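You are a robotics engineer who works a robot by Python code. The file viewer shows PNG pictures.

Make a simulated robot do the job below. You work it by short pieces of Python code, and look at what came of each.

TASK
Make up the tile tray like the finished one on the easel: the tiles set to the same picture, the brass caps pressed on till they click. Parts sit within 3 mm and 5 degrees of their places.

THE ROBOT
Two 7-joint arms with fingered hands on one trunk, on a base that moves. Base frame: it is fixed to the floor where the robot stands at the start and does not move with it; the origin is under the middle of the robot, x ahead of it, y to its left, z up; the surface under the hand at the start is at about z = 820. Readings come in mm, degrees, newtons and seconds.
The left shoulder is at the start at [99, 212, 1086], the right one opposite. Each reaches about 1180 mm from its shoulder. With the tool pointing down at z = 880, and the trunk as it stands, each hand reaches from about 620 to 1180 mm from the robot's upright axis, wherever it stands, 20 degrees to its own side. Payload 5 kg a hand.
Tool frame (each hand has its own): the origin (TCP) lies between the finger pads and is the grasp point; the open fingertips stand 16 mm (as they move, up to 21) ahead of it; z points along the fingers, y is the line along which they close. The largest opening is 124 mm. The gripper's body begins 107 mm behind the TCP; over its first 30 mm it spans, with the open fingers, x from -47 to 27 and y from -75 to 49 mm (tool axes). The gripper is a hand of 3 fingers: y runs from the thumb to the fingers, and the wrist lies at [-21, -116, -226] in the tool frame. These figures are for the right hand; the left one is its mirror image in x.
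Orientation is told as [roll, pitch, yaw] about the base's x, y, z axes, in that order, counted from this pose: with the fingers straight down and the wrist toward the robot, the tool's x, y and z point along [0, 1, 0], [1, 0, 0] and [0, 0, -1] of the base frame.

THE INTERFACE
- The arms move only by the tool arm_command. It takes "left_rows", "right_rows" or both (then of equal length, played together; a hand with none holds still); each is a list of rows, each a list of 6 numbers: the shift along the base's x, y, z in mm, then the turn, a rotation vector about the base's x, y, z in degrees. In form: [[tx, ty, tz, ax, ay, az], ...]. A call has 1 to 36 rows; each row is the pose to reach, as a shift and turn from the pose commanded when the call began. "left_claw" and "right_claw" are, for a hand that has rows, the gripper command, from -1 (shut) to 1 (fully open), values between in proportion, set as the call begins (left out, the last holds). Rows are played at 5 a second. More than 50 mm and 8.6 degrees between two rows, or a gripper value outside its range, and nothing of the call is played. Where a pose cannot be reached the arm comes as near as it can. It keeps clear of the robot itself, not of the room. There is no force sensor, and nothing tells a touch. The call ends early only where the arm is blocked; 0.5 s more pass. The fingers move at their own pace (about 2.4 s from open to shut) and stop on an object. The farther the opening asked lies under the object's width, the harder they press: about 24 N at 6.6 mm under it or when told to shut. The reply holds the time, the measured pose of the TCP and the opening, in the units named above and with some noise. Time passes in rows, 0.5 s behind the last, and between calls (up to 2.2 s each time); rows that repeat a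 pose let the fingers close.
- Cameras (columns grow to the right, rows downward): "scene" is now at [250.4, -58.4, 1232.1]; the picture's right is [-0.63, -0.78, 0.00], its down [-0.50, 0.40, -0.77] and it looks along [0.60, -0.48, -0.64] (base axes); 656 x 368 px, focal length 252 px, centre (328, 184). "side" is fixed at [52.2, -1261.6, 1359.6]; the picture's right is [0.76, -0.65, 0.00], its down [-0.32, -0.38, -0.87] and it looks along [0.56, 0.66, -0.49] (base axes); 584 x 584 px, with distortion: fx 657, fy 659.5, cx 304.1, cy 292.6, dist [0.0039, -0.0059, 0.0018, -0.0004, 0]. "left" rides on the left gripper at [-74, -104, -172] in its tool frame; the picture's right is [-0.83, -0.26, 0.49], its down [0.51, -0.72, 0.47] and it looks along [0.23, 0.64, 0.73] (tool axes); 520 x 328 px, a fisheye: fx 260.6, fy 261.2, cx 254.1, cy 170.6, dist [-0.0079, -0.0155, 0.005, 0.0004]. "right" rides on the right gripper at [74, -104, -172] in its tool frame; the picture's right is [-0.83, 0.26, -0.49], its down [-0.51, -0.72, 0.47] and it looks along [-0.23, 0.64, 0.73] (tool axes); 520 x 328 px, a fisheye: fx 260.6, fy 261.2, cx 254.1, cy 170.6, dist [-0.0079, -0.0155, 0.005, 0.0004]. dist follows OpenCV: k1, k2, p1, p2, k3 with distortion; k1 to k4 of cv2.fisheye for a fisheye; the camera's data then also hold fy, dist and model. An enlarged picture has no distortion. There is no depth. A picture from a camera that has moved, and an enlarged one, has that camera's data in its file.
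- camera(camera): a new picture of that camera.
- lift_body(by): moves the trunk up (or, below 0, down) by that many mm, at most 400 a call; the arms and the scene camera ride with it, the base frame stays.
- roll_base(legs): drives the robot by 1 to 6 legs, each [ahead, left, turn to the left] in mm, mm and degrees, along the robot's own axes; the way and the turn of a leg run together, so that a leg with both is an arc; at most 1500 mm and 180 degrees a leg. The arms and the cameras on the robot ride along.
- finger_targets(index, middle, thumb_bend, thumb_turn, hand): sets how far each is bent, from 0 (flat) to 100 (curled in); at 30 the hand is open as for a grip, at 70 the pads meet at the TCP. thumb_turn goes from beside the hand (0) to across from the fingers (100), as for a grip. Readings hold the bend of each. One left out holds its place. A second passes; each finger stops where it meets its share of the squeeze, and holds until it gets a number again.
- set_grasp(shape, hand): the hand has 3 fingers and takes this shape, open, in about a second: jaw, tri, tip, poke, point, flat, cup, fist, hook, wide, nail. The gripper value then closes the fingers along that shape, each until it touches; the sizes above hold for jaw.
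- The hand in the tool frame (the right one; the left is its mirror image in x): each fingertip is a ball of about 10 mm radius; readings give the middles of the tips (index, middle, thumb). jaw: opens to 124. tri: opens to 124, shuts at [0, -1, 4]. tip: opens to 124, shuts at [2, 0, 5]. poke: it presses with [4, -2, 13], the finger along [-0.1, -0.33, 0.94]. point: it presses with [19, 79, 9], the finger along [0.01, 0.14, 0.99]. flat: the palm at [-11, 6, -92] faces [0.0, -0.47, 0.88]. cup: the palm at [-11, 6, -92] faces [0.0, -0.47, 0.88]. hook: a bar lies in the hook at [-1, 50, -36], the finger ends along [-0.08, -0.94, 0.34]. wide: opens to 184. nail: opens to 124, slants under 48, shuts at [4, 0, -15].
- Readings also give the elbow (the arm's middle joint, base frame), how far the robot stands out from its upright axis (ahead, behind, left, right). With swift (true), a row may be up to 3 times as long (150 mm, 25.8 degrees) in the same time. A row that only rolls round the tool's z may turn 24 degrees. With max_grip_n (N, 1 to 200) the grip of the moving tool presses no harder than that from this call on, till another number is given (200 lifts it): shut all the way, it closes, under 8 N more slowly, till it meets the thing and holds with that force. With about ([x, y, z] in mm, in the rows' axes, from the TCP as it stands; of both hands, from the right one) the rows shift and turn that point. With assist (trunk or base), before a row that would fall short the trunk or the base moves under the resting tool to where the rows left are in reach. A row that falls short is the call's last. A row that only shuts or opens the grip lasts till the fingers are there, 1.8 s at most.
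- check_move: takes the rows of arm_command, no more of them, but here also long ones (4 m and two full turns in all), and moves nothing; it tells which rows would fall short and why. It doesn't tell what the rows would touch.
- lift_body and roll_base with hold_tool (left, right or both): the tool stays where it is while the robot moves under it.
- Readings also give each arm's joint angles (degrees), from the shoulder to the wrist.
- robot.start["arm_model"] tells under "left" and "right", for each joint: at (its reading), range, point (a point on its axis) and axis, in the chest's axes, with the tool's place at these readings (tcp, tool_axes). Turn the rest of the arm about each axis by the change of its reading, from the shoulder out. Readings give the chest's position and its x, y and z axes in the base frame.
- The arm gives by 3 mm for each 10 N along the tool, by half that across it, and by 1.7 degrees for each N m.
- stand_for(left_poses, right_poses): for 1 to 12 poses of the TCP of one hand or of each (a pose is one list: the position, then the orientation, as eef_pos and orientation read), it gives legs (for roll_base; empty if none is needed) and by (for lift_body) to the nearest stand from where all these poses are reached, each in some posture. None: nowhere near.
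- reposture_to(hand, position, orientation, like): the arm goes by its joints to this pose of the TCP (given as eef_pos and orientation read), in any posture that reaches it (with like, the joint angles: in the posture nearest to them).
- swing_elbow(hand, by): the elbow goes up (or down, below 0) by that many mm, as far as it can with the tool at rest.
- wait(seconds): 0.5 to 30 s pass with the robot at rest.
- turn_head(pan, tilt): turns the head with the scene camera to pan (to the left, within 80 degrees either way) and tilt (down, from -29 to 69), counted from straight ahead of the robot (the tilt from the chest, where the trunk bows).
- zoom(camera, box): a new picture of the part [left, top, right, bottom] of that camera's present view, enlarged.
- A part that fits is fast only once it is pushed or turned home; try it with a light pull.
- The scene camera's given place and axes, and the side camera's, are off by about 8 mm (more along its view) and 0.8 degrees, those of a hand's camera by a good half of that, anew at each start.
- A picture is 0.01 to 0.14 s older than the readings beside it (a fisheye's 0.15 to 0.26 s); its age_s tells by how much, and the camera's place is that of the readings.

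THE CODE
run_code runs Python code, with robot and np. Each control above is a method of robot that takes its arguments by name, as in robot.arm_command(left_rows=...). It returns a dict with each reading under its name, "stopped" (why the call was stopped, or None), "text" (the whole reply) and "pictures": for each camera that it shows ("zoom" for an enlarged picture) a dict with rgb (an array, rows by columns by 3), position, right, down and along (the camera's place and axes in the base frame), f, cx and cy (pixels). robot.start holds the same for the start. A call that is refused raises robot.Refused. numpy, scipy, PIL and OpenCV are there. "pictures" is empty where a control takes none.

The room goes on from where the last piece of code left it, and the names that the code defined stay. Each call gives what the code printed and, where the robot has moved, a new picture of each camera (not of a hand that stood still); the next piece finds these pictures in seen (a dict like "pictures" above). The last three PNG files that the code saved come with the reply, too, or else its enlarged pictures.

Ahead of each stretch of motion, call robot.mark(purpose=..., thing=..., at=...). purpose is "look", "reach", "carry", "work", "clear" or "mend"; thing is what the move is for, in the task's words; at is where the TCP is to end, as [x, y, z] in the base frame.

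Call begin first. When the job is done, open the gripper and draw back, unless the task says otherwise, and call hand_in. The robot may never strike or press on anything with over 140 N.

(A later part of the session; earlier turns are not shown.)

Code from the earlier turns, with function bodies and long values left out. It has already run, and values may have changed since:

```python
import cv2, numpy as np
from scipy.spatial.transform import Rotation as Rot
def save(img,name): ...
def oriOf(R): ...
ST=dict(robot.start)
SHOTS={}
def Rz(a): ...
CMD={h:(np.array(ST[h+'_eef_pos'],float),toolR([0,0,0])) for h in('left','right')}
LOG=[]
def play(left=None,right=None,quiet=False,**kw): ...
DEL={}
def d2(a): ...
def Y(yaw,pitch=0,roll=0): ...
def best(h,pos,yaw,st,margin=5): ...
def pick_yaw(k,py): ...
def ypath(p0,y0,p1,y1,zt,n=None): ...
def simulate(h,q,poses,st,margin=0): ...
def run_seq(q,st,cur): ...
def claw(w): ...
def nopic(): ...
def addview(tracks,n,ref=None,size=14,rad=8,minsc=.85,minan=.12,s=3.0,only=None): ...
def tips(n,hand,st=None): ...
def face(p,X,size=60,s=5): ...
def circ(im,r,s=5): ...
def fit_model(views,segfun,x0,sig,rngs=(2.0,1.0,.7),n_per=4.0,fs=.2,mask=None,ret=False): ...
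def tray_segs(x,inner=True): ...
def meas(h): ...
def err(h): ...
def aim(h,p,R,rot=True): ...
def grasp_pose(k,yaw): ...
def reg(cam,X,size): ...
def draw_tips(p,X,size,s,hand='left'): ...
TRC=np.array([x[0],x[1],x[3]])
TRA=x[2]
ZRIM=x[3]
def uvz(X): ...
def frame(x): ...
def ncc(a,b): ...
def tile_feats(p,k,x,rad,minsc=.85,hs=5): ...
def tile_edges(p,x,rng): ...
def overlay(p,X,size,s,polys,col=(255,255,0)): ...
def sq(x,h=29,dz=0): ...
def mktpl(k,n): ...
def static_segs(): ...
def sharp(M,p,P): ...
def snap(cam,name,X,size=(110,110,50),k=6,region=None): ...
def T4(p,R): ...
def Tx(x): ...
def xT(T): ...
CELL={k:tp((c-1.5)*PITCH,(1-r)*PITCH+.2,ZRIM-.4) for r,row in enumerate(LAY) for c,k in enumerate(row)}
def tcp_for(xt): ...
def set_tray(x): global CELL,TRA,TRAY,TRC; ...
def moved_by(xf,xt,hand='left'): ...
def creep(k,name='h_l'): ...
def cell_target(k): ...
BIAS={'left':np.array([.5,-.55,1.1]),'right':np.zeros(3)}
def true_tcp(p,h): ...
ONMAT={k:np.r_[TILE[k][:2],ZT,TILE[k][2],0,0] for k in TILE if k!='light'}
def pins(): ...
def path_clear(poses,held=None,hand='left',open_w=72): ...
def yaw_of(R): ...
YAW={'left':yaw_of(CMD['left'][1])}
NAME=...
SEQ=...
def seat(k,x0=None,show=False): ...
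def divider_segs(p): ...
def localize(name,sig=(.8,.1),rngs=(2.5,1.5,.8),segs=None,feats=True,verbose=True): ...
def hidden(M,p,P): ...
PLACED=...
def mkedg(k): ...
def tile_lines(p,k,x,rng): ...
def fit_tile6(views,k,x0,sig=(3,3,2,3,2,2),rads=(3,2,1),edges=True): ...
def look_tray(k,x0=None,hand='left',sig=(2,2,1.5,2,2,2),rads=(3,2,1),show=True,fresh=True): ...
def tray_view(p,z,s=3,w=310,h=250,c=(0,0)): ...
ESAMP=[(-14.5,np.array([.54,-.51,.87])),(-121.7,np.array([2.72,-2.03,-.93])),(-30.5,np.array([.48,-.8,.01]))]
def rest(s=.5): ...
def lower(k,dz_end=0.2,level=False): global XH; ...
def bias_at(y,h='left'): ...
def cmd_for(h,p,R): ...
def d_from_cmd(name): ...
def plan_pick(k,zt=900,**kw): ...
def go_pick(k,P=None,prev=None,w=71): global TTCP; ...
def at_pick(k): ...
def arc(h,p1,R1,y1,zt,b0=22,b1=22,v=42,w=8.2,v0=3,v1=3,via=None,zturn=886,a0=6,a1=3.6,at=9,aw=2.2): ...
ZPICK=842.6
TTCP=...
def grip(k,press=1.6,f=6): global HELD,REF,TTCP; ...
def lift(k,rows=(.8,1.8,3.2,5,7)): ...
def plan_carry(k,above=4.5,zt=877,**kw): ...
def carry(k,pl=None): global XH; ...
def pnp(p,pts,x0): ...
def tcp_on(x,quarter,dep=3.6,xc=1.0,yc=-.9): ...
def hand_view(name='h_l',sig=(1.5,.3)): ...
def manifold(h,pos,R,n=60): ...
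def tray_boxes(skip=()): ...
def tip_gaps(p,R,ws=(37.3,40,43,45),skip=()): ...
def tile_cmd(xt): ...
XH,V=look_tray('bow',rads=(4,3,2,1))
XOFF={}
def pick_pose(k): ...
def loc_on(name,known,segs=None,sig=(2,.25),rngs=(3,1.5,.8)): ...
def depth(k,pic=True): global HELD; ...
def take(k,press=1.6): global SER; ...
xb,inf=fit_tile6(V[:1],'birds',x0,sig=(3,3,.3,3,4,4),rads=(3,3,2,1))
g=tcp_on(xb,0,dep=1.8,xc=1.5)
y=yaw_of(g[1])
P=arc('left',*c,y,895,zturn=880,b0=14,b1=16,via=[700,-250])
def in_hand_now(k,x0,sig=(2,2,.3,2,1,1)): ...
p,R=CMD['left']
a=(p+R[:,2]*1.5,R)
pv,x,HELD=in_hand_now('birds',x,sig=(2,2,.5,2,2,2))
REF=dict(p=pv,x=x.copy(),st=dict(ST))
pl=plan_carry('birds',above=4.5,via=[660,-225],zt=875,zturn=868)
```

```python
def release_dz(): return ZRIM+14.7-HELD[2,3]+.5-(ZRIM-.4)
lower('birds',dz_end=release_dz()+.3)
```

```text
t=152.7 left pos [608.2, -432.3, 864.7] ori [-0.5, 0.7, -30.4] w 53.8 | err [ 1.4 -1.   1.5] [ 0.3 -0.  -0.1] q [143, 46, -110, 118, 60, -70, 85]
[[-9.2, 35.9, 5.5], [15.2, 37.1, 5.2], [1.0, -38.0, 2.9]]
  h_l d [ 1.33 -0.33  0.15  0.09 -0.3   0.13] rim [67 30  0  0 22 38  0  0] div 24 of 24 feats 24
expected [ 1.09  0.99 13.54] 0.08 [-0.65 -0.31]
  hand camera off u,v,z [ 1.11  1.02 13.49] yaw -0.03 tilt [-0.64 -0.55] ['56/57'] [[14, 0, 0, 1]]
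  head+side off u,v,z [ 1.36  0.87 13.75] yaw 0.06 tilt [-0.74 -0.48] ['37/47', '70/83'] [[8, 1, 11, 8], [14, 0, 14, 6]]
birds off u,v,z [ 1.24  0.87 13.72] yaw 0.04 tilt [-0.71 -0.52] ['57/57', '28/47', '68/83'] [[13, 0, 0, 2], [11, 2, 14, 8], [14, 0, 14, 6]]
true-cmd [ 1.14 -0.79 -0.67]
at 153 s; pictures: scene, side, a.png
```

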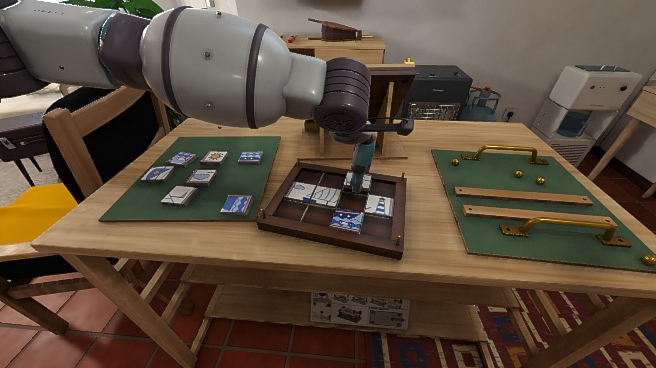

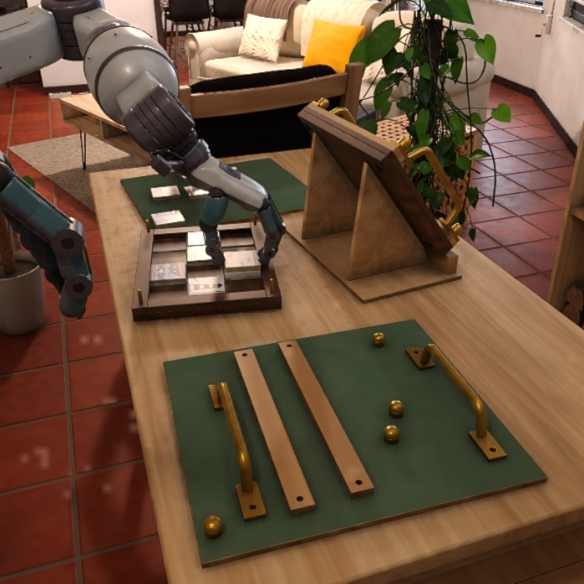

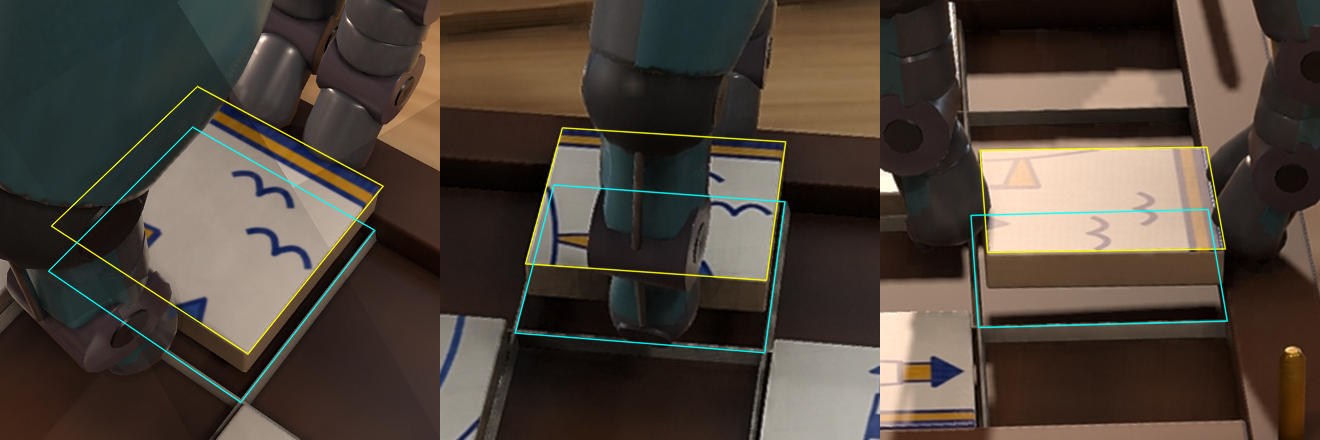

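```python
def trim(k,dz_end=None,gain=.8):
    global XH
    x=XH; t=cell_target(k)+[0,0,(release_dz() if dz_end is None else dz_end)]; xt=np.r_[x[:3]+(t-x[:3])*[gain,gain,1],x[3]+((TRA-x[3]+180)%360-180)*gain,x[4:]]; tg=moved_by(x,xt)
    robot.mark(purpose='carry',thing=NAME[k],at=(tg[0]+BIAS['left']).round().tolist())
    play(left=[tg,tg]); rest(); XH,V=look_tray(k); print('true-cmd',(true_tcp(V[0],'left')[0]-CMD['left'][0]).round(2))
trim('birds')
```

```text
t=153.9 left pos [607.0, -430.4, 863.4] ori [-0.6, 0.6, -30.5] w 53.8 | err [ 0.1 -0.2  1.1] [ 0.2 -0.1 -0.1] q [143, 46, -110, 118, 60, -70, 85]
  h_l d [ 1.39  0.52 -0.3   0.05 -0.32  0.16] rim [68 30  0  0 22 23  0  0] div 20 of 24 feats 23
expected [-0.35 -0.5  12.64] 0.05 [-0.69 -0.27]
  hand camera off u,v,z [-0.35 -0.45 12.52] yaw -0.01 tilt [-0.68 -0.47] ['56/57'] [[13, 0, 0, 1]]
  head+side off u,v,z [-0.2  -0.53 12.7 ] yaw 0.02 tilt [-0.68 -0.49] ['38/47', '68/82'] [[12, 1, 14, 9], [13, 0, 14, 5]]
birds off u,v,z [-0.24 -0.54 12.69] yaw 0.0 tilt [-0.71 -0.54] ['57/57', '30/47', '66/82'] [[13, 0, 0, 1], [13, 2, 14, 8], [14, 0, 14, 5]]
true-cmd [ 0.48  0.11 -0.75]
at 154 s; pictures: scene, side, a.png
```

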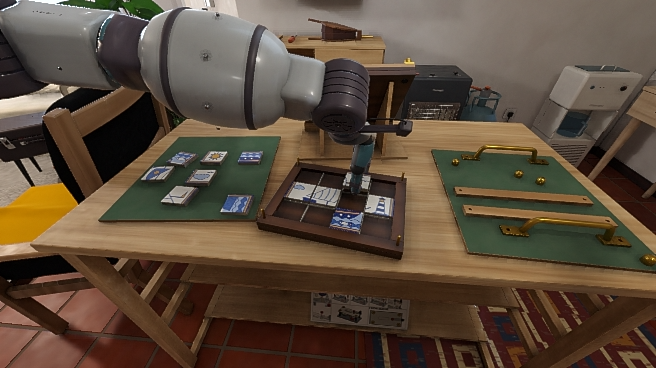

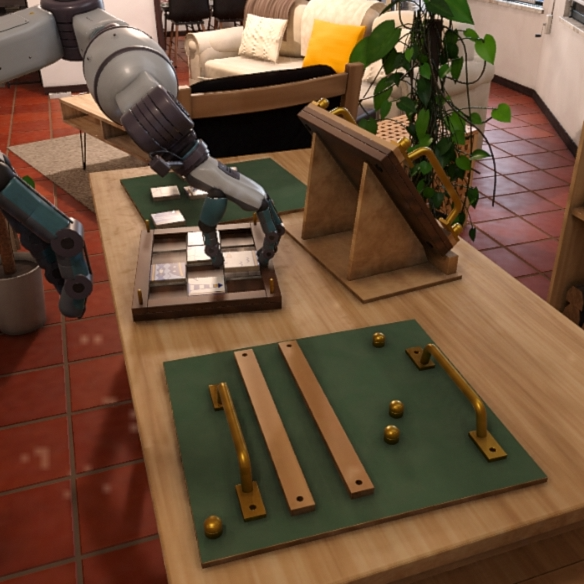

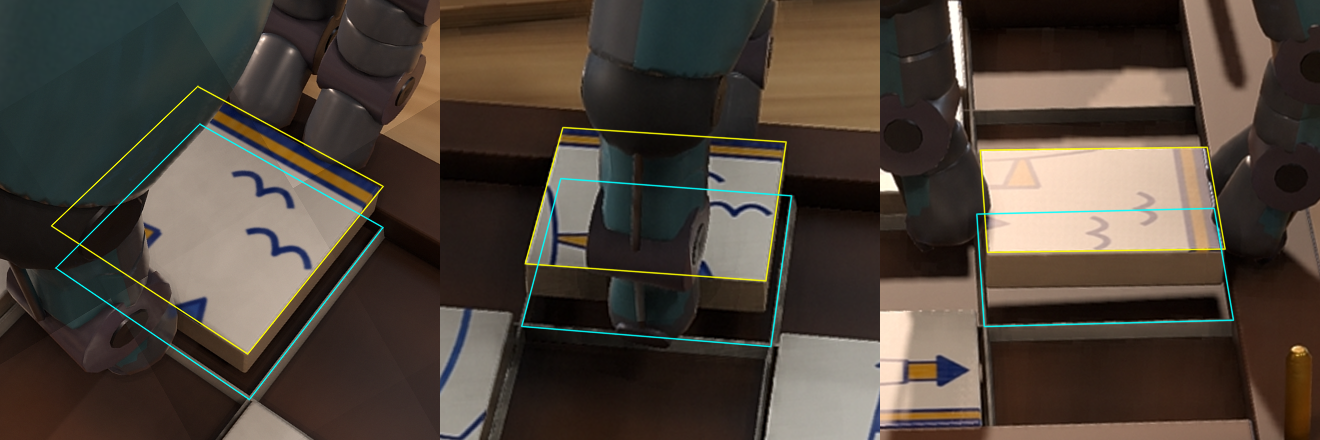

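```python
def let_go(k,w=68):
    robot.mark(purpose='clear',thing=NAME[k],at=(CMD['left'][0]+BIAS['left']).round().tolist())
    play(left=[CMD['left']],left_claw=claw(w),quiet=True); return how(k)
def how(k,x0=None,fresh=True):
    c=np.r_[TRC[:2],850]
    if fresh: snap('left','h_l',None,region=[190,20,500,328]); snap('scene','h_sc',c,(350,350,30)); snap('side','h_sd',c,(350,350,30))
    DEL['h_l']=d_from_cmd('h_l'); V=[localize('h_l',(1.2,.25),verbose=False),localize('h_sc',(.5,.03),verbose=False),localize('h_sd',(.05,.005),verbose=False)]
    x,inf=fit_tile6(V,k,np.r_[CELL[k]+[0,0,.7],TRA,0,0] if x0 is None else x0,(2,2,3,3,4,4),(4,3,2,1)); e=uvz(x[:3])-uvz(CELL[k])
    print(k,'lies off u,v,z',e.round(2),'yaw',round((x[3]-TRA+180)%360-180,2),'tilt',x[4:].round(2),inf['nf'],inf['ne'])
    save(np.hstack([overlay(p,CELL[k],110,4,[sq(x)]) for p in V]),'a.png')
    good=sum(int(s.split('/')[0]) for s in inf['nf'])>40 and abs(e[2])<1.1 and np.abs(x[4:]).max()<1.3
    global XL; XL=x
    if good: PLACED[k]=x
    return good
print(let_go('birds'))
```

```text
birds lies off u,v,z [-0.29  1.38  0.18] yaw -0.07 tilt [ 0.07 -0.55] ['62/62', '28/47', '68/88'] [[13, 0, 0, 1], [13, 2, 11, 9], [14, 0, 14, 8]]
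True
at 156 s; pictures: scene, left, side, a.png
```

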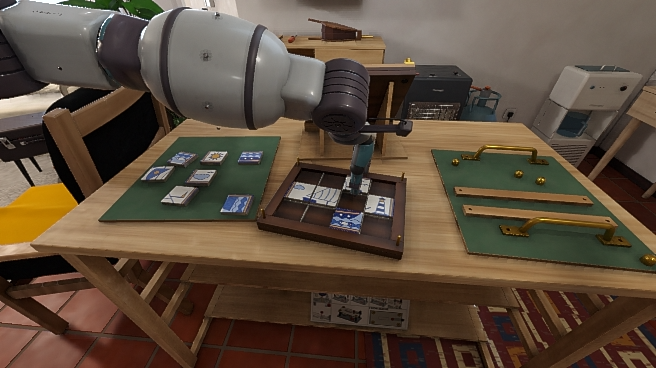

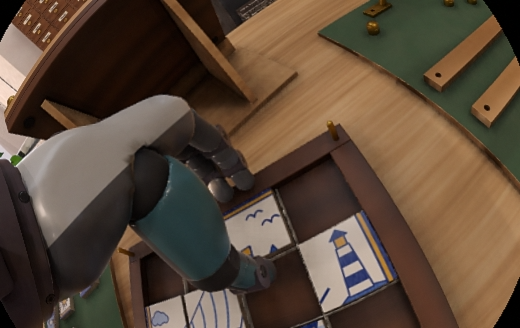

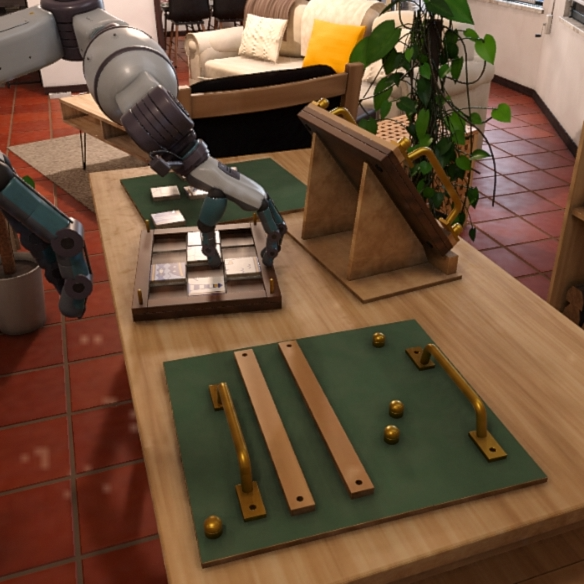

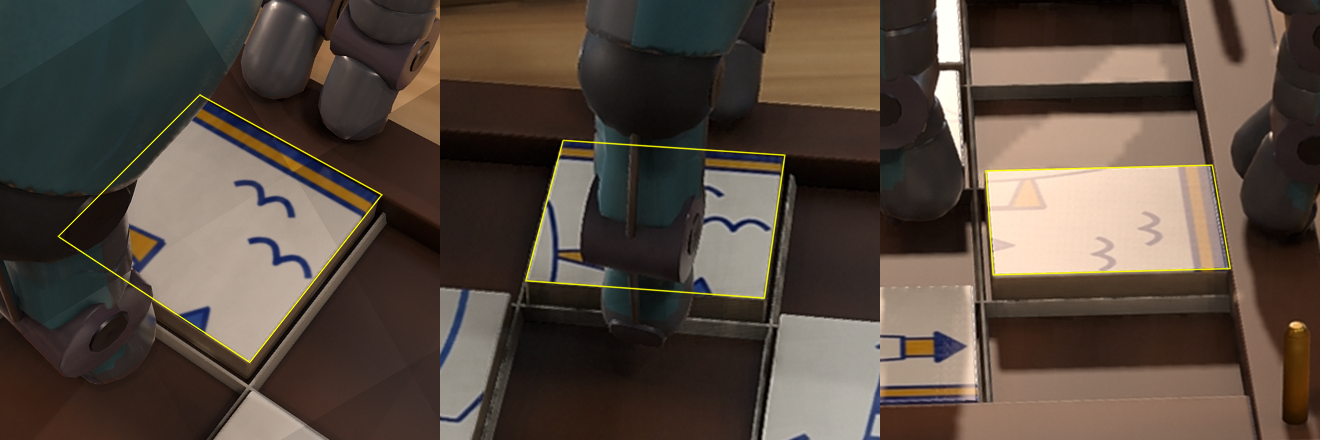

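```python
import inspect
from PIL import Image
a=robot.camera(camera='scene')['pictures']['scene']['rgb']; b=robot.camera(camera='side')['pictures']['side']['rgb']; c=robot.camera(camera='left')['pictures']['left']['rgb']
Image.fromarray(a).resize((1312,736),Image.LANCZOS).save('a.png'); Image.fromarray(b).resize((1168,1168),Image.LANCZOS).save('b.png'); Image.fromarray(c).resize((1040,656),Image.LANCZOS).save('c.png')
```

```text
at 156 s; pictures: a.png, b.png, c.png
```

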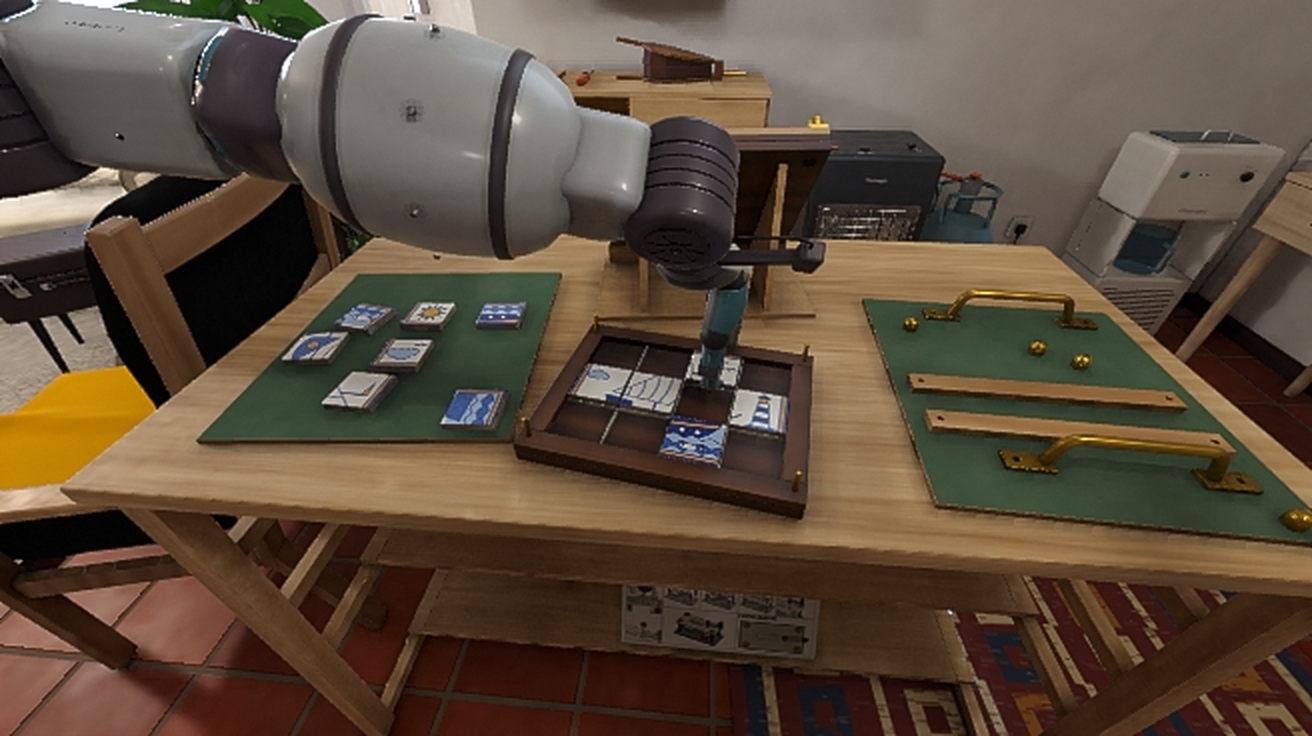

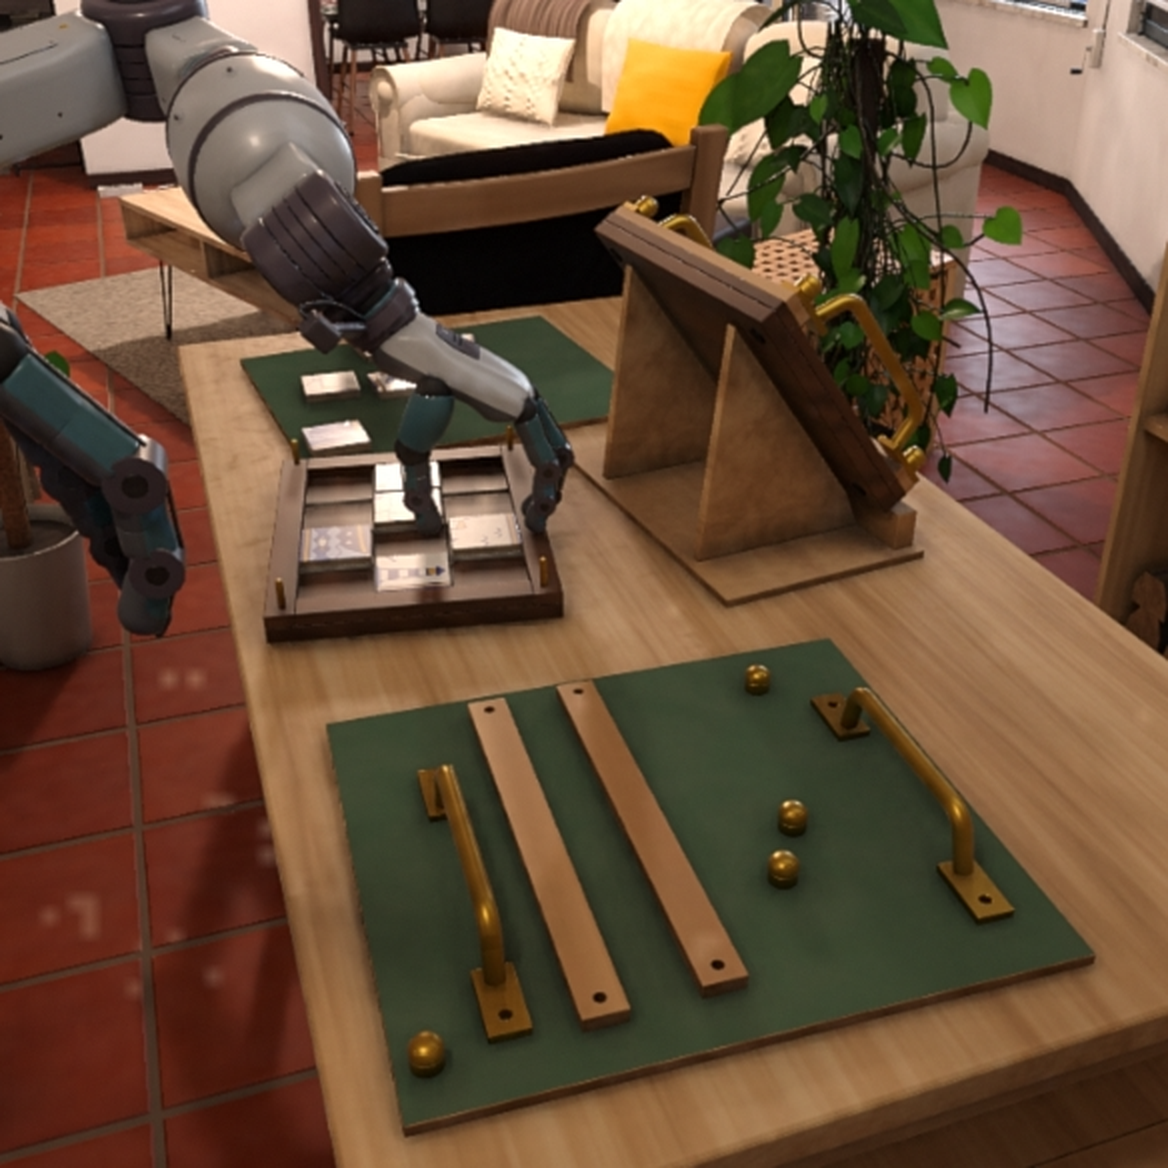

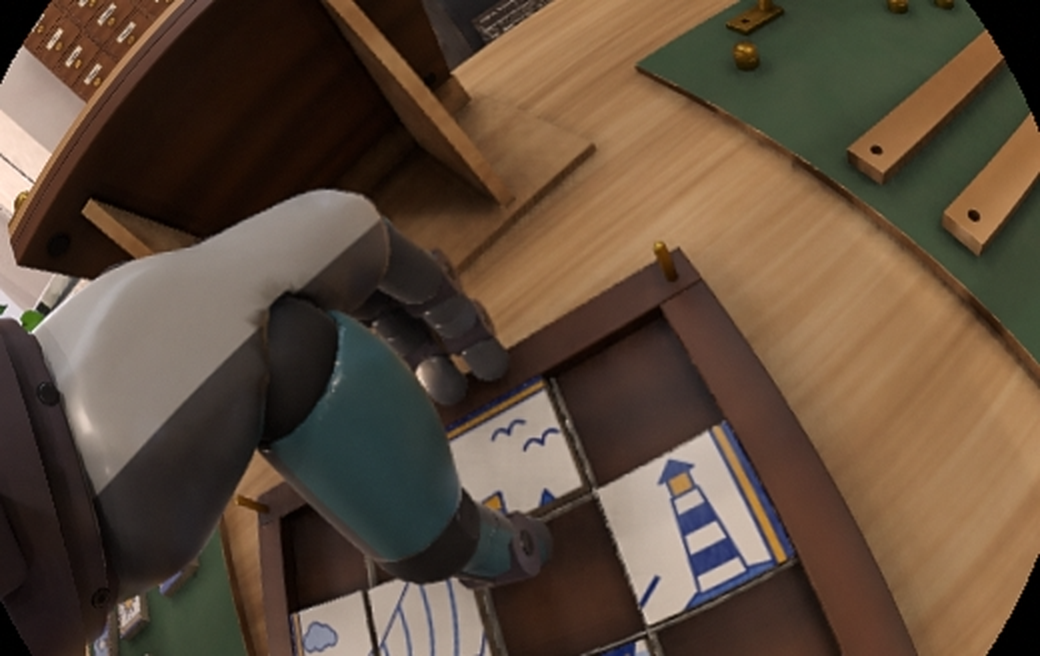

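```python
A=[];O=[]
for i in range(16):
    r=robot.camera(camera='right'); A.append(r['left_fingertips']); O.append(r['left_orientation'] if 'left_orientation' in r else [0,0,0])
A=np.array(A); print(A.mean(0).round(2),A.std(0).round(2)); print(np.mean(O,0))
print(REF['st']['left_fingertips'],REF['st']['left_bend'])
print([k for k in r.keys()])
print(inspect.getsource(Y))
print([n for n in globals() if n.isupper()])
nopic()
```

```text
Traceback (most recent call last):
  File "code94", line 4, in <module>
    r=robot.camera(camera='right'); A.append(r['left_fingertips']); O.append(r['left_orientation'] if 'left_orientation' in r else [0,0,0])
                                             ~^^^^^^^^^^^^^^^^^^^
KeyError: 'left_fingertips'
at 156 s; pictures: none, as the robot has not moved
```

```python
rows=[]
for s,c in LOG:
    if 'left_fingertips' in s:
        t=np.array(s['left_fingertips']); span=(t[0,1]+t[1,1])/2-t[2,1]
        rows.append([s['t'],span,*t[:,2],*t[:,1],*t[:,0],*s['left_orientation'][:2],s['left_eef_pos'][2],c['left'][0][2],*s['left_bend'][:3]])
rows=np.array(rows); np.set_printoptions(linewidth=200,suppress=True)
for lo,hi in((72,77),(60,70),(80,100)):
    m=(rows[:,1]>lo)&(rows[:,1]<hi); print(lo,hi,m.sum(),rows[m].mean(0).round(2),rows[m].std(0).round(2))
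print(rows.round(1))
print(ZPICK)
```

```text
72 77 42 [ 94.84  74.02   4.91   4.84   3.18  35.67  35.95 -38.21  -8.65  15.7    0.31  -1.28   0.43 855.1  854.11  53.1   52.95  52.48] [41.97  0.85  0.41  0.7   0.65  1.06  1.29  0.73  0.4   0.63  0.62  3.44  1.48  7.93  8.29  0.72  0.69  0.73]
60 70 12 [ 74.45  64.6    4.95   4.97   3.72  31.27  32.22 -32.85  -8.45  16.02  -0.2   -1.04   0.78 867.97 866.78  56.    55.75  56.33] [36.65  1.41  0.33  0.63  0.62  0.65  1.62  0.87  0.7   0.59  0.19  3.44  1.68  1.43  1.47  0.71  0.83  0.75]
80 100 23 [ 74.67  89.6    5.     4.85   3.81  44.2   44.36 -45.32  -8.46  15.46   0.03  -2.8    0.89 864.57 863.96  47.65  47.61  48.74] [44.17  2.69  0.46  0.43  0.84  1.2   1.47  1.58  0.73  0.84  0.44  4.38  1.92 36.85 37.87  0.96  1.01  1.8 ]
[[  3.4 143.4   3.4 ...  30.   30.   30. ]
 [  5.2 143.6   3.4 ...  30.   30.   30. ]
 [  8.2  94.3   4.6 ...  46.   46.   46. ]
 ...
 [153.9  74.5   5.5 ...  53.   53.   52. ]
 [154.4  74.5   5.5 ...  53.   53.   52. ]
 [155.8  86.8   5.6 ...  48.   48.   50. ]]
842.6
at 156 s; pictures: none, as the robot has not moved
```

```python
TILT=-1.35
def RT(y,t=None): return Y(y)@Rot.from_euler('x',TILT if t is None else t,degrees=True).as_matrix()
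def pick_pose(k):
    y=ONMAT[k][3]; y+=90*round((SEQ[k][0]-y)/90); w=bias_at(y)[1]
    return np.r_[ONMAT[k][:2],ZPICK-.8]+d2(y)*.7-d2(y+90)*XOFF.get(k,.5)+Rz(y)@np.r_[w[2:],0],RT(y),y
def tipdepth(H=None):
    """how far the middles of index, middle, thumb lie under the tile's top"""
    H=HELD if H is None else H; T=np.array([[-8.6,35.7,4.9],[15.7,36,4.85],[.3,-38.2,3.2]])
    return (-(T-H[:3,3])@H[:3,2]).round(2)
print('last grip',tipdepth(), HELD.round(3))
R=RT(0); print((R@np.array([[-8.6,35.7,4.9],[15.7,36,4.85],[.3,-38.2,3.2]]).T).T.round(2))
print(ESAMP)
P=plan_pick('rock',zt=892)[1:]
print(np.array([np.r_[p,yaw_of(R)] for p,R in P]).round(1))
print(pins())
```

```text
last grip [1.99 2.03 0.67] [[-1.   -0.01 -0.    2.29]
 [-0.01  1.    0.01  0.32]
 [ 0.    0.01 -1.    2.7 ]
 [ 0.    0.    0.    1.  ]]
[[ 35.81  -8.6   -4.06]
 [ 36.1   15.7   -4.  ]
 [-38.11   0.3   -4.1 ]]
[(-14.5, array([ 0.54, -0.51,  0.87])), (-121.7, array([ 2.45, -2.1 , -0.8 ])), (-30.5, array([ 0.48, -0.8 ,  0.01])), (np.float64(-171.27878016833384), array([ 2.51, -3.27, -0.83])), (np.float64(-30.542371657286917), array([ 1.75, -0.64, -1.33])), (np.float64(-151.5106288047431), array([ 1.81, -1.53, -1.17])), (np.float64(-12.451065915633285), array([-0.06,  0.18, -0.63])), (np.float64(-31.086262247819974), array([ 0.41,  0.58, -1.56])), (np.float64(-15.515089541237842), array([ 0.33, -0.57, -1.  ])), (np.float64(-30.287947591063865), array([ 1.25,  0.6 , -1.35]))]
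rock 18 rows, pins 17.4 sim (array([ 148.14,   83.34, -116.85,  137.16,   50.58,  -74.21,   78.05]), 0.3, 78, 193, 5)
[[ 606.9 -430.2  865.7  -30.4]
 [ 606.9 -430.2  873.8  -30.4]
 [ 607.1 -427.3  886.   -30.4]
 [ 608.1 -412.9  891.8  -30.2]
 [ 609.7 -388.7  892.   -29.4]
 [ 611.9 -355.9  892.   -27.6]
 [ 614.6 -315.9  892.   -25.4]
 [ 617.4 -275.1  892.   -23.2]
 [ 620.2 -234.4  892.   -21.1]
 [ 622.5 -199.2  892.   -19.2]
 [ 624.3 -172.6  892.   -18. ]
 [ 625.5 -155.2  887.8  -17.8]
 [ 626.  -148.4  874.6  -17.8]
 [ 626.  -148.1  861.8  -17.8]
 [ 626.  -148.1  852.3  -17.8]
 [ 626.  -148.1  846.3  -17.8]
 [ 626.  -148.1  843.1  -17.8]]
[array([ 554.04, -204.36,  870.6 ]), array([ 727.03, -307.11,  870.6 ]), array([ 416.88, -435.3 ,  870.6 ]), array([ 589.87, -538.05,  870.6 ])]
at 156 s; pictures: none, as the robot has not moved
```

```python
go_pick('rock',P,prev='birds',w=68)
```

```text
t=159.6 left pos [625.1, -147.7, 844.3] ori [0.0, -1.4, -17.8] w 65.8 | err [-0.9  0.4  1.2] [-0. -0. -0.] q [144, 84, -112, 137, 51, -75, 77]
tray moved [ 0.03 -0.11 -0.06 -0.04] 826 / 923
birds lies off u,v,z [-0.08  1.26  0.3 ] yaw -0.15 tilt [ 0.24 -0.49] ['79/90', '77/88'] [[8, 0, 5, 13], [14, 0, 14, 10]]
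  p_l d [-0.05  0.06 -0.47  0.02 -0.08 -0.04] {'hull': 43, 'rock': 98}
true tcp - wanted [-0.15  0.21  0.99] ori [  0.   -1.4 -17.7] true - cmd [ 0.36  0.01 -0.29] [[-8.4, 43.0, 5.6], [15.2, 43.7, 5.7], [0.1, -44.6, 2.8]]
at 160 s; pictures: scene, left, side, a.png
```

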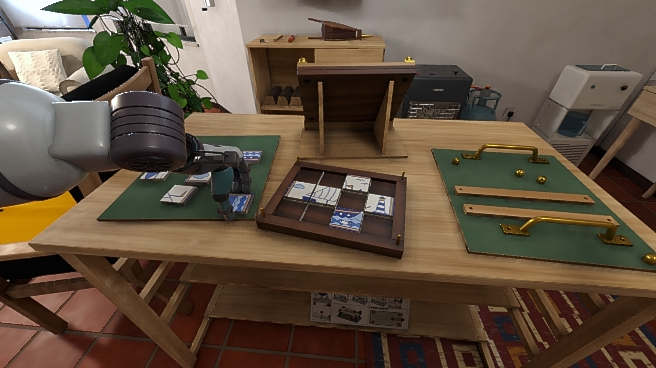

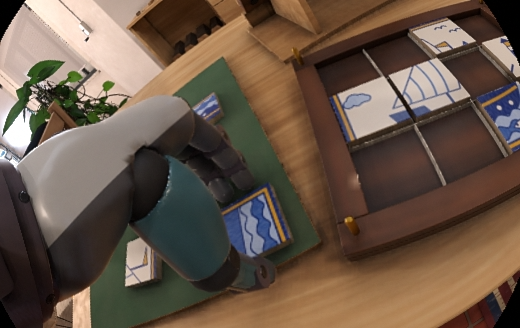

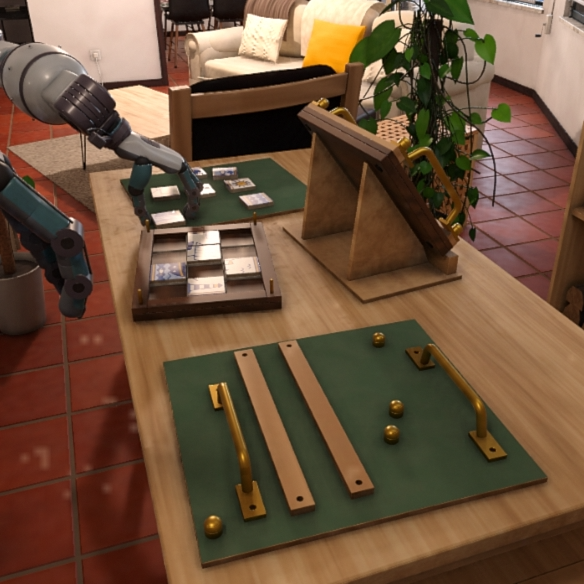

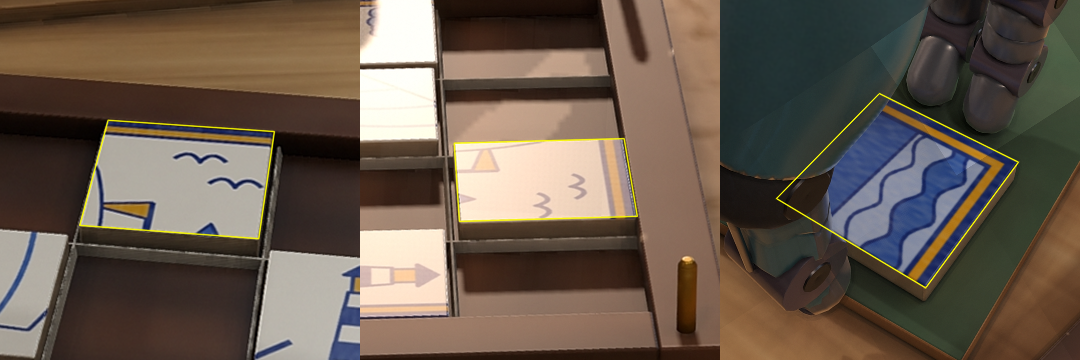

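```python
SER=[]
span,dep=grip('rock',press=1.6,f=5); print(span,dep,tipdepth()); nopic()
```

```text
t=161.3 left pos [626.3, -149.9, 844.2] ori [-0.1, -1.6, -17.7] w 53.7 | err [ 0.3 -1.8  3.1] [-0.2 -0.2  0.1] q [144, 84, -112, 137, 51, -75, 78]
no tiles seen
true-cmd [ 0.5  -0.17 -0.74] tile shift [-2.13  0.5  -0.03  0.83] ['93/96'] tips [[-8.5, 34.5, 5.2], [15.0, 35.2, 4.9], [0.1, -39.8, 4.3]] span 74.6 in hand [-0.96 -2.05  1.83]
74.6 1.8295574352440553 [2.1  2.01 2.31]
at 161 s; pictures: scene, left, side, n.png
```

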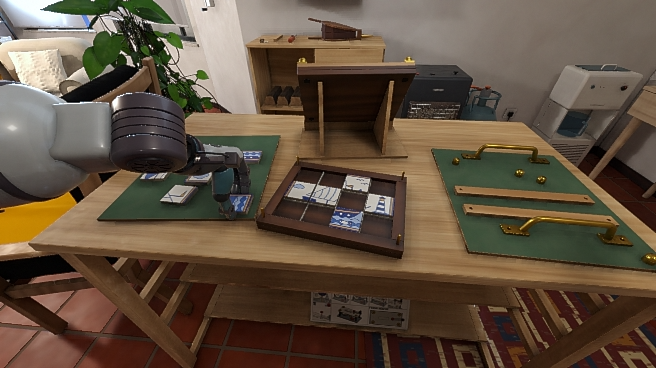

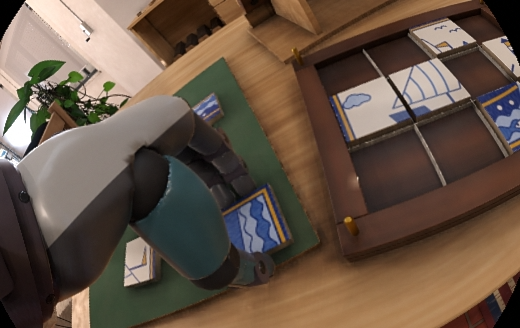

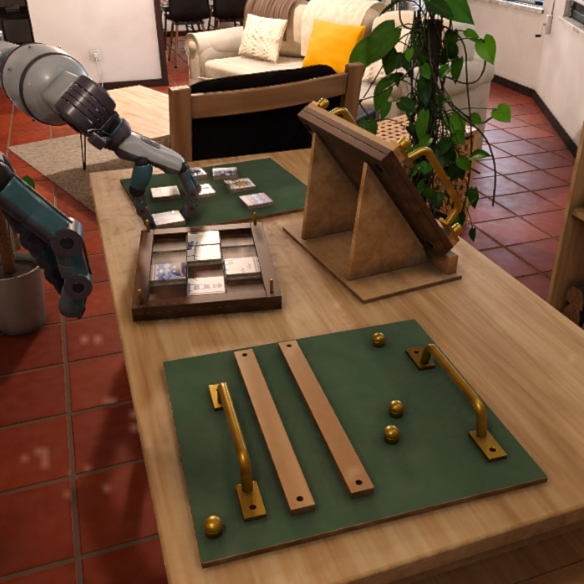

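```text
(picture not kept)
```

```python
def refit(k,use='tray'):
    global HELD,REF,TTCP
    DEL['p_l']=d_from_cmd('p_l'); d0=DEL['p_l'].copy()
    pv=localize('p_l',(2,.25)) if use=='tray' else loc_on('p_l',ONMAT)
    tpos,tR=true_tcp(pv,'left')
    x,inf=fit_tile6([pv],k,ONMAT[k],sig=(3,3,.05,3,.1,.1),rads=(3,3,2,1)); H=np.linalg.inv(T4(tpos,tR))@Tx(x)
    print(use,'true-cmd',(tpos-CMD['left'][0]).round(2),oriOf(tR).round(2),'tile shift',(x-ONMAT[k])[:4].round(2),inf['nf'],'in hand',H[:3,3].round(2),tipdepth(H))
    HELD=H; REF=dict(p=pv,x=x.copy(),st=dict(ST)); TTCP=(tpos,tR)
refit('rock','tiles'); refit('rock','tray'); nopic()
```

```text
p_l d [-0.42 -0.8  -0.33  0.2  -0.06  0.14] {'hull': 32, 'rock': 97}
tiles true-cmd [ 1.57 -0.73  0.55] [  0.09  -1.52 -17.94] tile shift [ 0.    0.05 -0.01  0.68] ['96/96'] in hand [-0.54 -1.1   3.12] [0.76 0.67 1.12]
  p_l d [ 0.03 -0.34 -0.73 -0.03 -0.04 -0.39] rim [ 0  9 51 12  1 35 21 19] div 18 of 36 feats 32
tray true-cmd [-0.02 -0.45 -0.2 ] [ -0.22  -1.43 -17.44] tile shift [-2.17  0.26 -0.03  1.21] ['96/96'] in hand [-0.76 -1.62  2.38] [1.47 1.47 1.83]
at 161 s; pictures: n.png
```

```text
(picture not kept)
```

```python
refit('rock','tiles')
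d=lift('rock',rows=(.8,1.8,3.2,4.6,6)); print(d,tipdepth())
for via in (None,[640,-260],[650,-240]):
    pl=plan_carry('rock',via=via,zt=876)
print(CELL['rock'])
```

```text
p_l d [-0.42 -0.8  -0.33  0.2  -0.06  0.14] {'hull': 32, 'rock': 97}
tiles true-cmd [ 1.57 -0.73  0.55] [  0.09  -1.52 -17.94] tile shift [ 0.    0.05 -0.01  0.68] ['96/96'] in hand [-0.54 -1.1   3.12] [0.76 0.67 1.12]
t=162.7 in hand [-0.49 -1.23  4.29] change [-0.08  0.07 -1.17  0.21  0.99 -0.31] ['96/96'] [[-8.5, 34.5, 5.2], [15.0, 35.2, 4.9], [0.1, -39.8, 4.3]] {'middle': (0.9, 1.1), 'index': (3.4, 8.2), 'thumb': (2.6, -4.8), 'kn': (3.1, 7.6)}
4.2850187451545025 [-0.36 -0.03 -0.23]
rock 24 rows, to yaw -121.7 pins -10.4 sim (array([ 137.26,   50.58, -103.18,  116.26,  113.13,  -48.32,  -29.68]), 0.2, 153, 198, 9)
rock 24 rows, to yaw -121.7 pins 10.9 sim (array([ 136.87,   50.63, -102.7 ,  116.26,  112.88,  -48.58,  -29.53]), 0.2, 113, 198, 9)
rock 24 rows, to yaw -121.7 pins 10.9 sim (array([ 136.91,   50.63, -102.76,  116.26,  112.91,  -48.55,  -29.55]), 0.2, 110, 198, 9)
[ 472.54 -418.93  846.23]
at 163 s; pictures: scene, left, side, a.png
```

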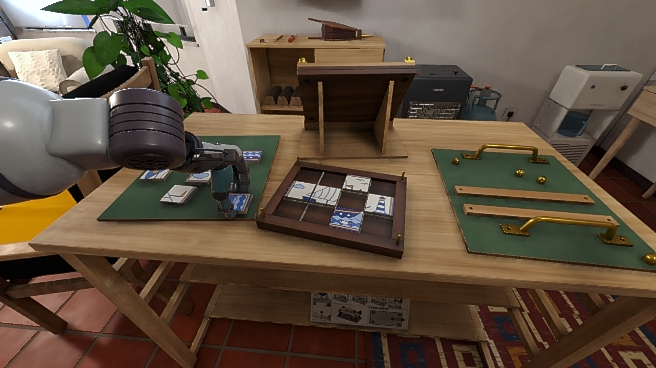

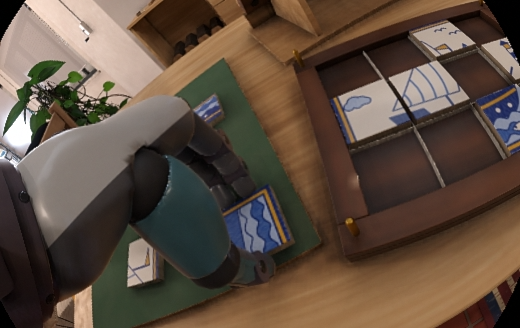

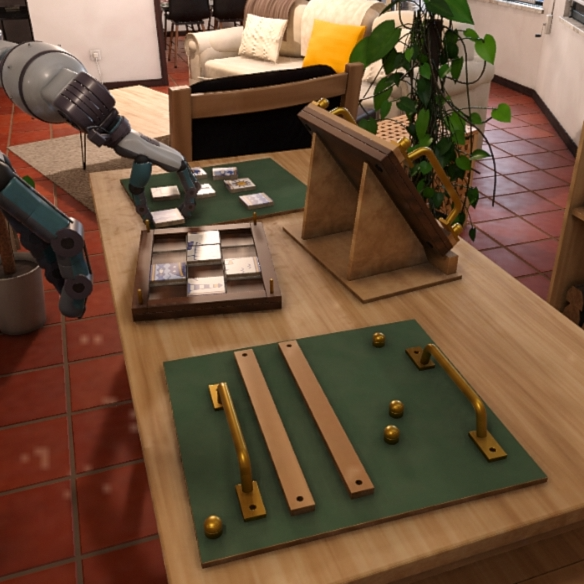

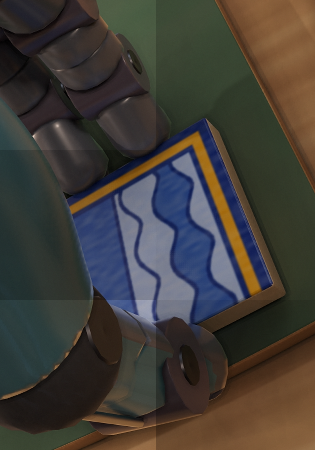

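```python
d=depth('rock'); print(d,tipdepth())
Image.fromarray(SHOTS['d_l']['rgb'][145*6:295*6,200*6:305*6]).save('b.png')
```

```text
t=162.7 in hand [-0.5  -1.24  4.27] change [-0.09  0.07 -1.15  0.21  1.   -0.29] ['96/96'] [[-8.5, 34.5, 5.2], [15.0, 35.2, 4.9], [0.1, -39.8, 4.3]] {'middle': (0.9, 1.3), 'index': (3.4, 8.2), 'thumb': (2.5, -4.8), 'kn': (3.1, 7.6)}
4.26613166577863 [-0.36 -0.02 -0.19]
at 163 s; pictures: a.png, b.png
```

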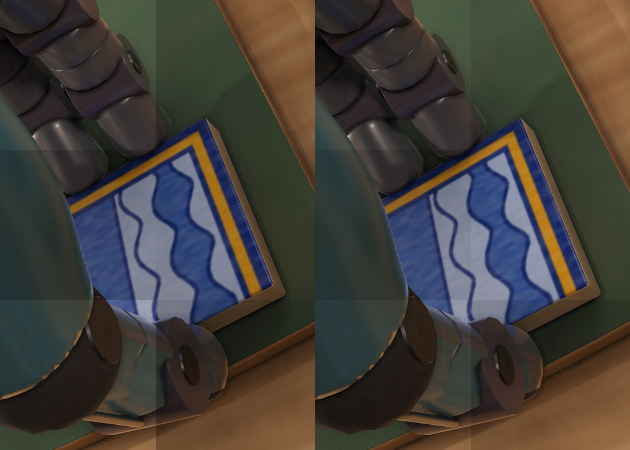

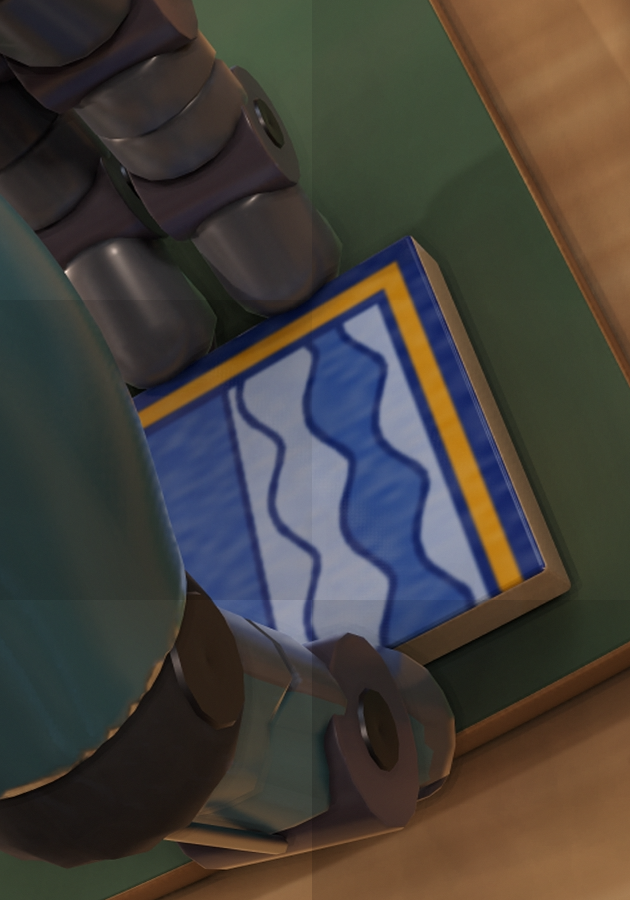

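```python
pl=plan_carry('rock',via=[645,-250],zt=876)
print(np.array([np.r_[p,yaw_of(R)] for p,R in pl[0]]).round(1))
carry('rock',pl); print(tipdepth())
```

```text
rock 24 rows, to yaw -121.8 pins 10.9 sim (array([ 136.88,   50.64, -102.72,  116.24,  112.93,  -48.56,  -29.58]), 0.2, 111, 198, 9)
[[ 626.  -148.1  850.4  -17.8]
 [ 626.  -148.1  856.8  -17.8]
 [ 626.1 -148.9  867.   -17.8]
 [ 627.4 -155.8  874.7  -18.6]
 [ 630.1 -170.2  876.   -21. ]
 [ 633.5 -188.6  876.   -26.5]
 [ 636.4 -208.3  876.   -33.3]
 [ 634.  -227.5  876.   -40. ]
 [ 626.5 -247.6  876.   -47.3]
 [ 615.8 -266.4  876.   -54.8]
 [ 603.4 -284.   876.   -62.2]
 [ 589.6 -300.7  876.   -69.6]
 [ 575.  -316.6  876.   -77. ]
 [ 559.8 -331.9  876.   -84.4]
 [ 544.3 -346.9  876.   -91.8]
 [ 528.7 -361.9  876.   -99.2]
 [ 513.1 -376.8  876.  -106.6]
 [ 497.9 -391.5  876.  -113.9]
 [ 484.8 -404.   876.  -118.9]
 [ 475.3 -413.2  875.8 -121. ]
 [ 470.2 -418.1  873.5 -121.6]
 [ 469.5 -418.7  869.2 -121.7]
 [ 469.5 -418.7  866.8 -121.8]
 [ 469.5 -418.7  866.8 -121.8]]
t=167.8 left pos [470.7, -419.2, 867.7] ori [-0.8, -1.2, -121.7] w 52.7 | err [ 1.2 -0.5  0.9] [ 0.1 -0.2  0.1] q [138, 51, -104, 116, 114, -48, -30]
t=168.3 in hand [-0.28 -1.3   4.39] change [-0.08  0.3  -1.27 -0.3   0.95 -0.26] ['96/96'] [[-8.5, 34.5, 5.2], [15.0, 35.2, 4.9], [0.1, -39.8, 4.3]] {'middle': None, 'index': None, 'thumb': None, 'kn': (10.1, 7.7)}
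  h_l d [ 0.54  0.3  -0.23  0.16 -0.08 -0.24] rim [ 9  0  0 26  0  0  0 42] div 0 of 0 feats 21
expected [ 0.26 -0.6  15.5 ] -0.38 [-0.2 -0.2]
  hand camera off u,v,z [ 0.34 -0.57 15.36] yaw -0.45 tilt [-0.37 -0.22] ['97/97'] [[5, 0, 5, 6]]
  head+side off u,v,z [-0.43 -0.8  16.1 ] yaw -0.11 tilt [-0.17  0.48] ['104/105', '2/3'] [[0, 9, 9, 0], [6, 10, 6, 9]]
rock off u,v,z [-0.32 -0.81 16.15] yaw -0.22 tilt [-0.27  0.23] ['94/95', '105/105', '0/1'] [[9, 0, 5, 6], [0, 8, 5, 1], [5, 8, 5, 9]]
true-cmd [ 2.03 -1.33 -0.7 ]
[-0.49 -0.18 -0.3 ]
at 168 s; pictures: scene, left, side, a.png
```

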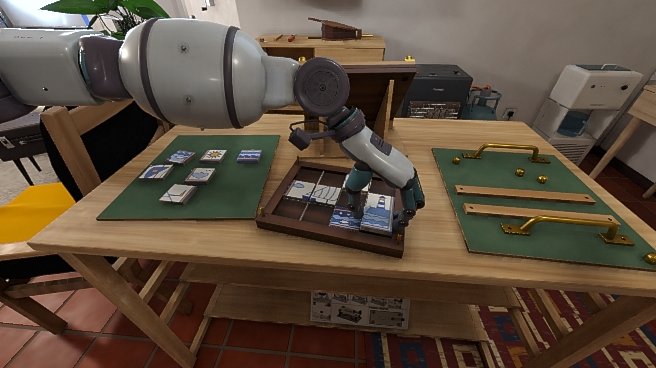

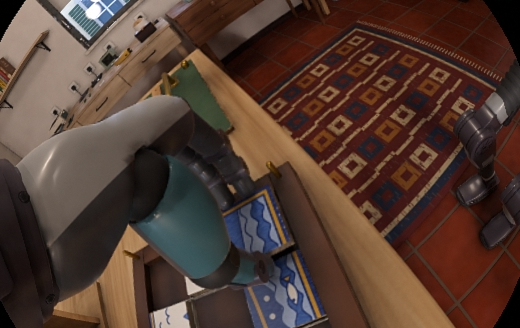

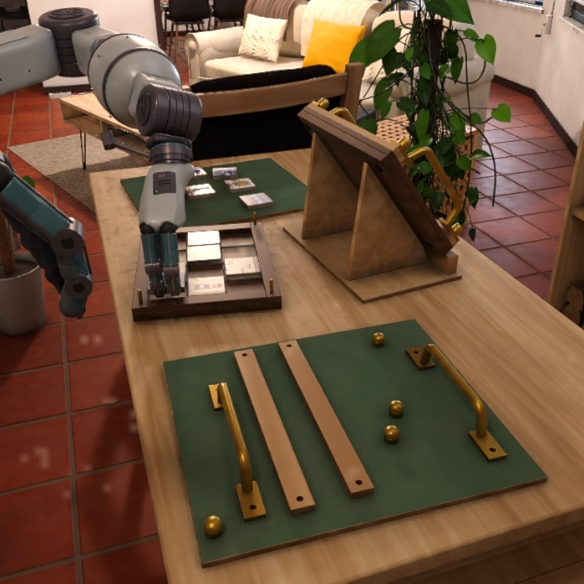

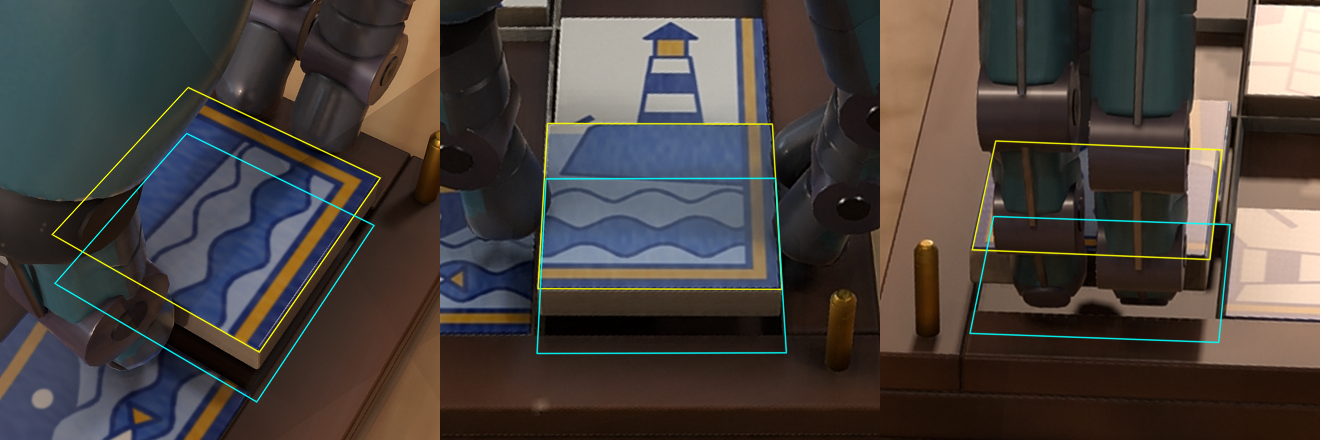

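```python
def release_dz(): return 9.8+max(tipdepth().max(),0)+.5+.4
print(release_dz())
lower('rock',dz_end=release_dz()+.3)
```

```text
10.700000000000001
t=169.4 left pos [470.7, -419.4, 861.9] ori [-0.8, -1.2, -121.7] w 52.7 | err [1.  0.1 0.2] [ 0.1 -0.2 -0.2] q [138, 51, -104, 116, 113, -48, -30]
[[-8.5, 34.5, 5.2], [15.0, 35.2, 4.9], [0.1, -39.8, 4.3]]
  h_l d [ 0.36  0.41 -1.6   0.17  0.14  0.28] rim [11  0  0 36 15  0  0  4] div 0 of 0 feats 20
expected [-0.1  -0.63 11.2 ] -0.64 [-0.01  0.01]
  hand camera off u,v,z [-0.02 -0.64 11.07] yaw -0.61 tilt [-0.21  0.07] ['96/96'] [[8, 0, 4, 6]]
  head+side off u,v,z [-0.52  0.1  10.77] yaw -0.13 tilt [-0.05  0.31] ['105/105', '0/4'] [[0, 8, 6, 0], [5, 4, 6, 10]]
rock off u,v,z [-0.5  -0.83 11.68] yaw -0.4 tilt [-0.27  0.14] ['95/95', '105/105', '4/6'] [[6, 0, 4, 6], [0, 8, 5, 0], [8, 3, 0, 0]]
true-cmd [ 2.04 -0.21  0.14]
at 170 s; pictures: scene, left, side, a.png
```

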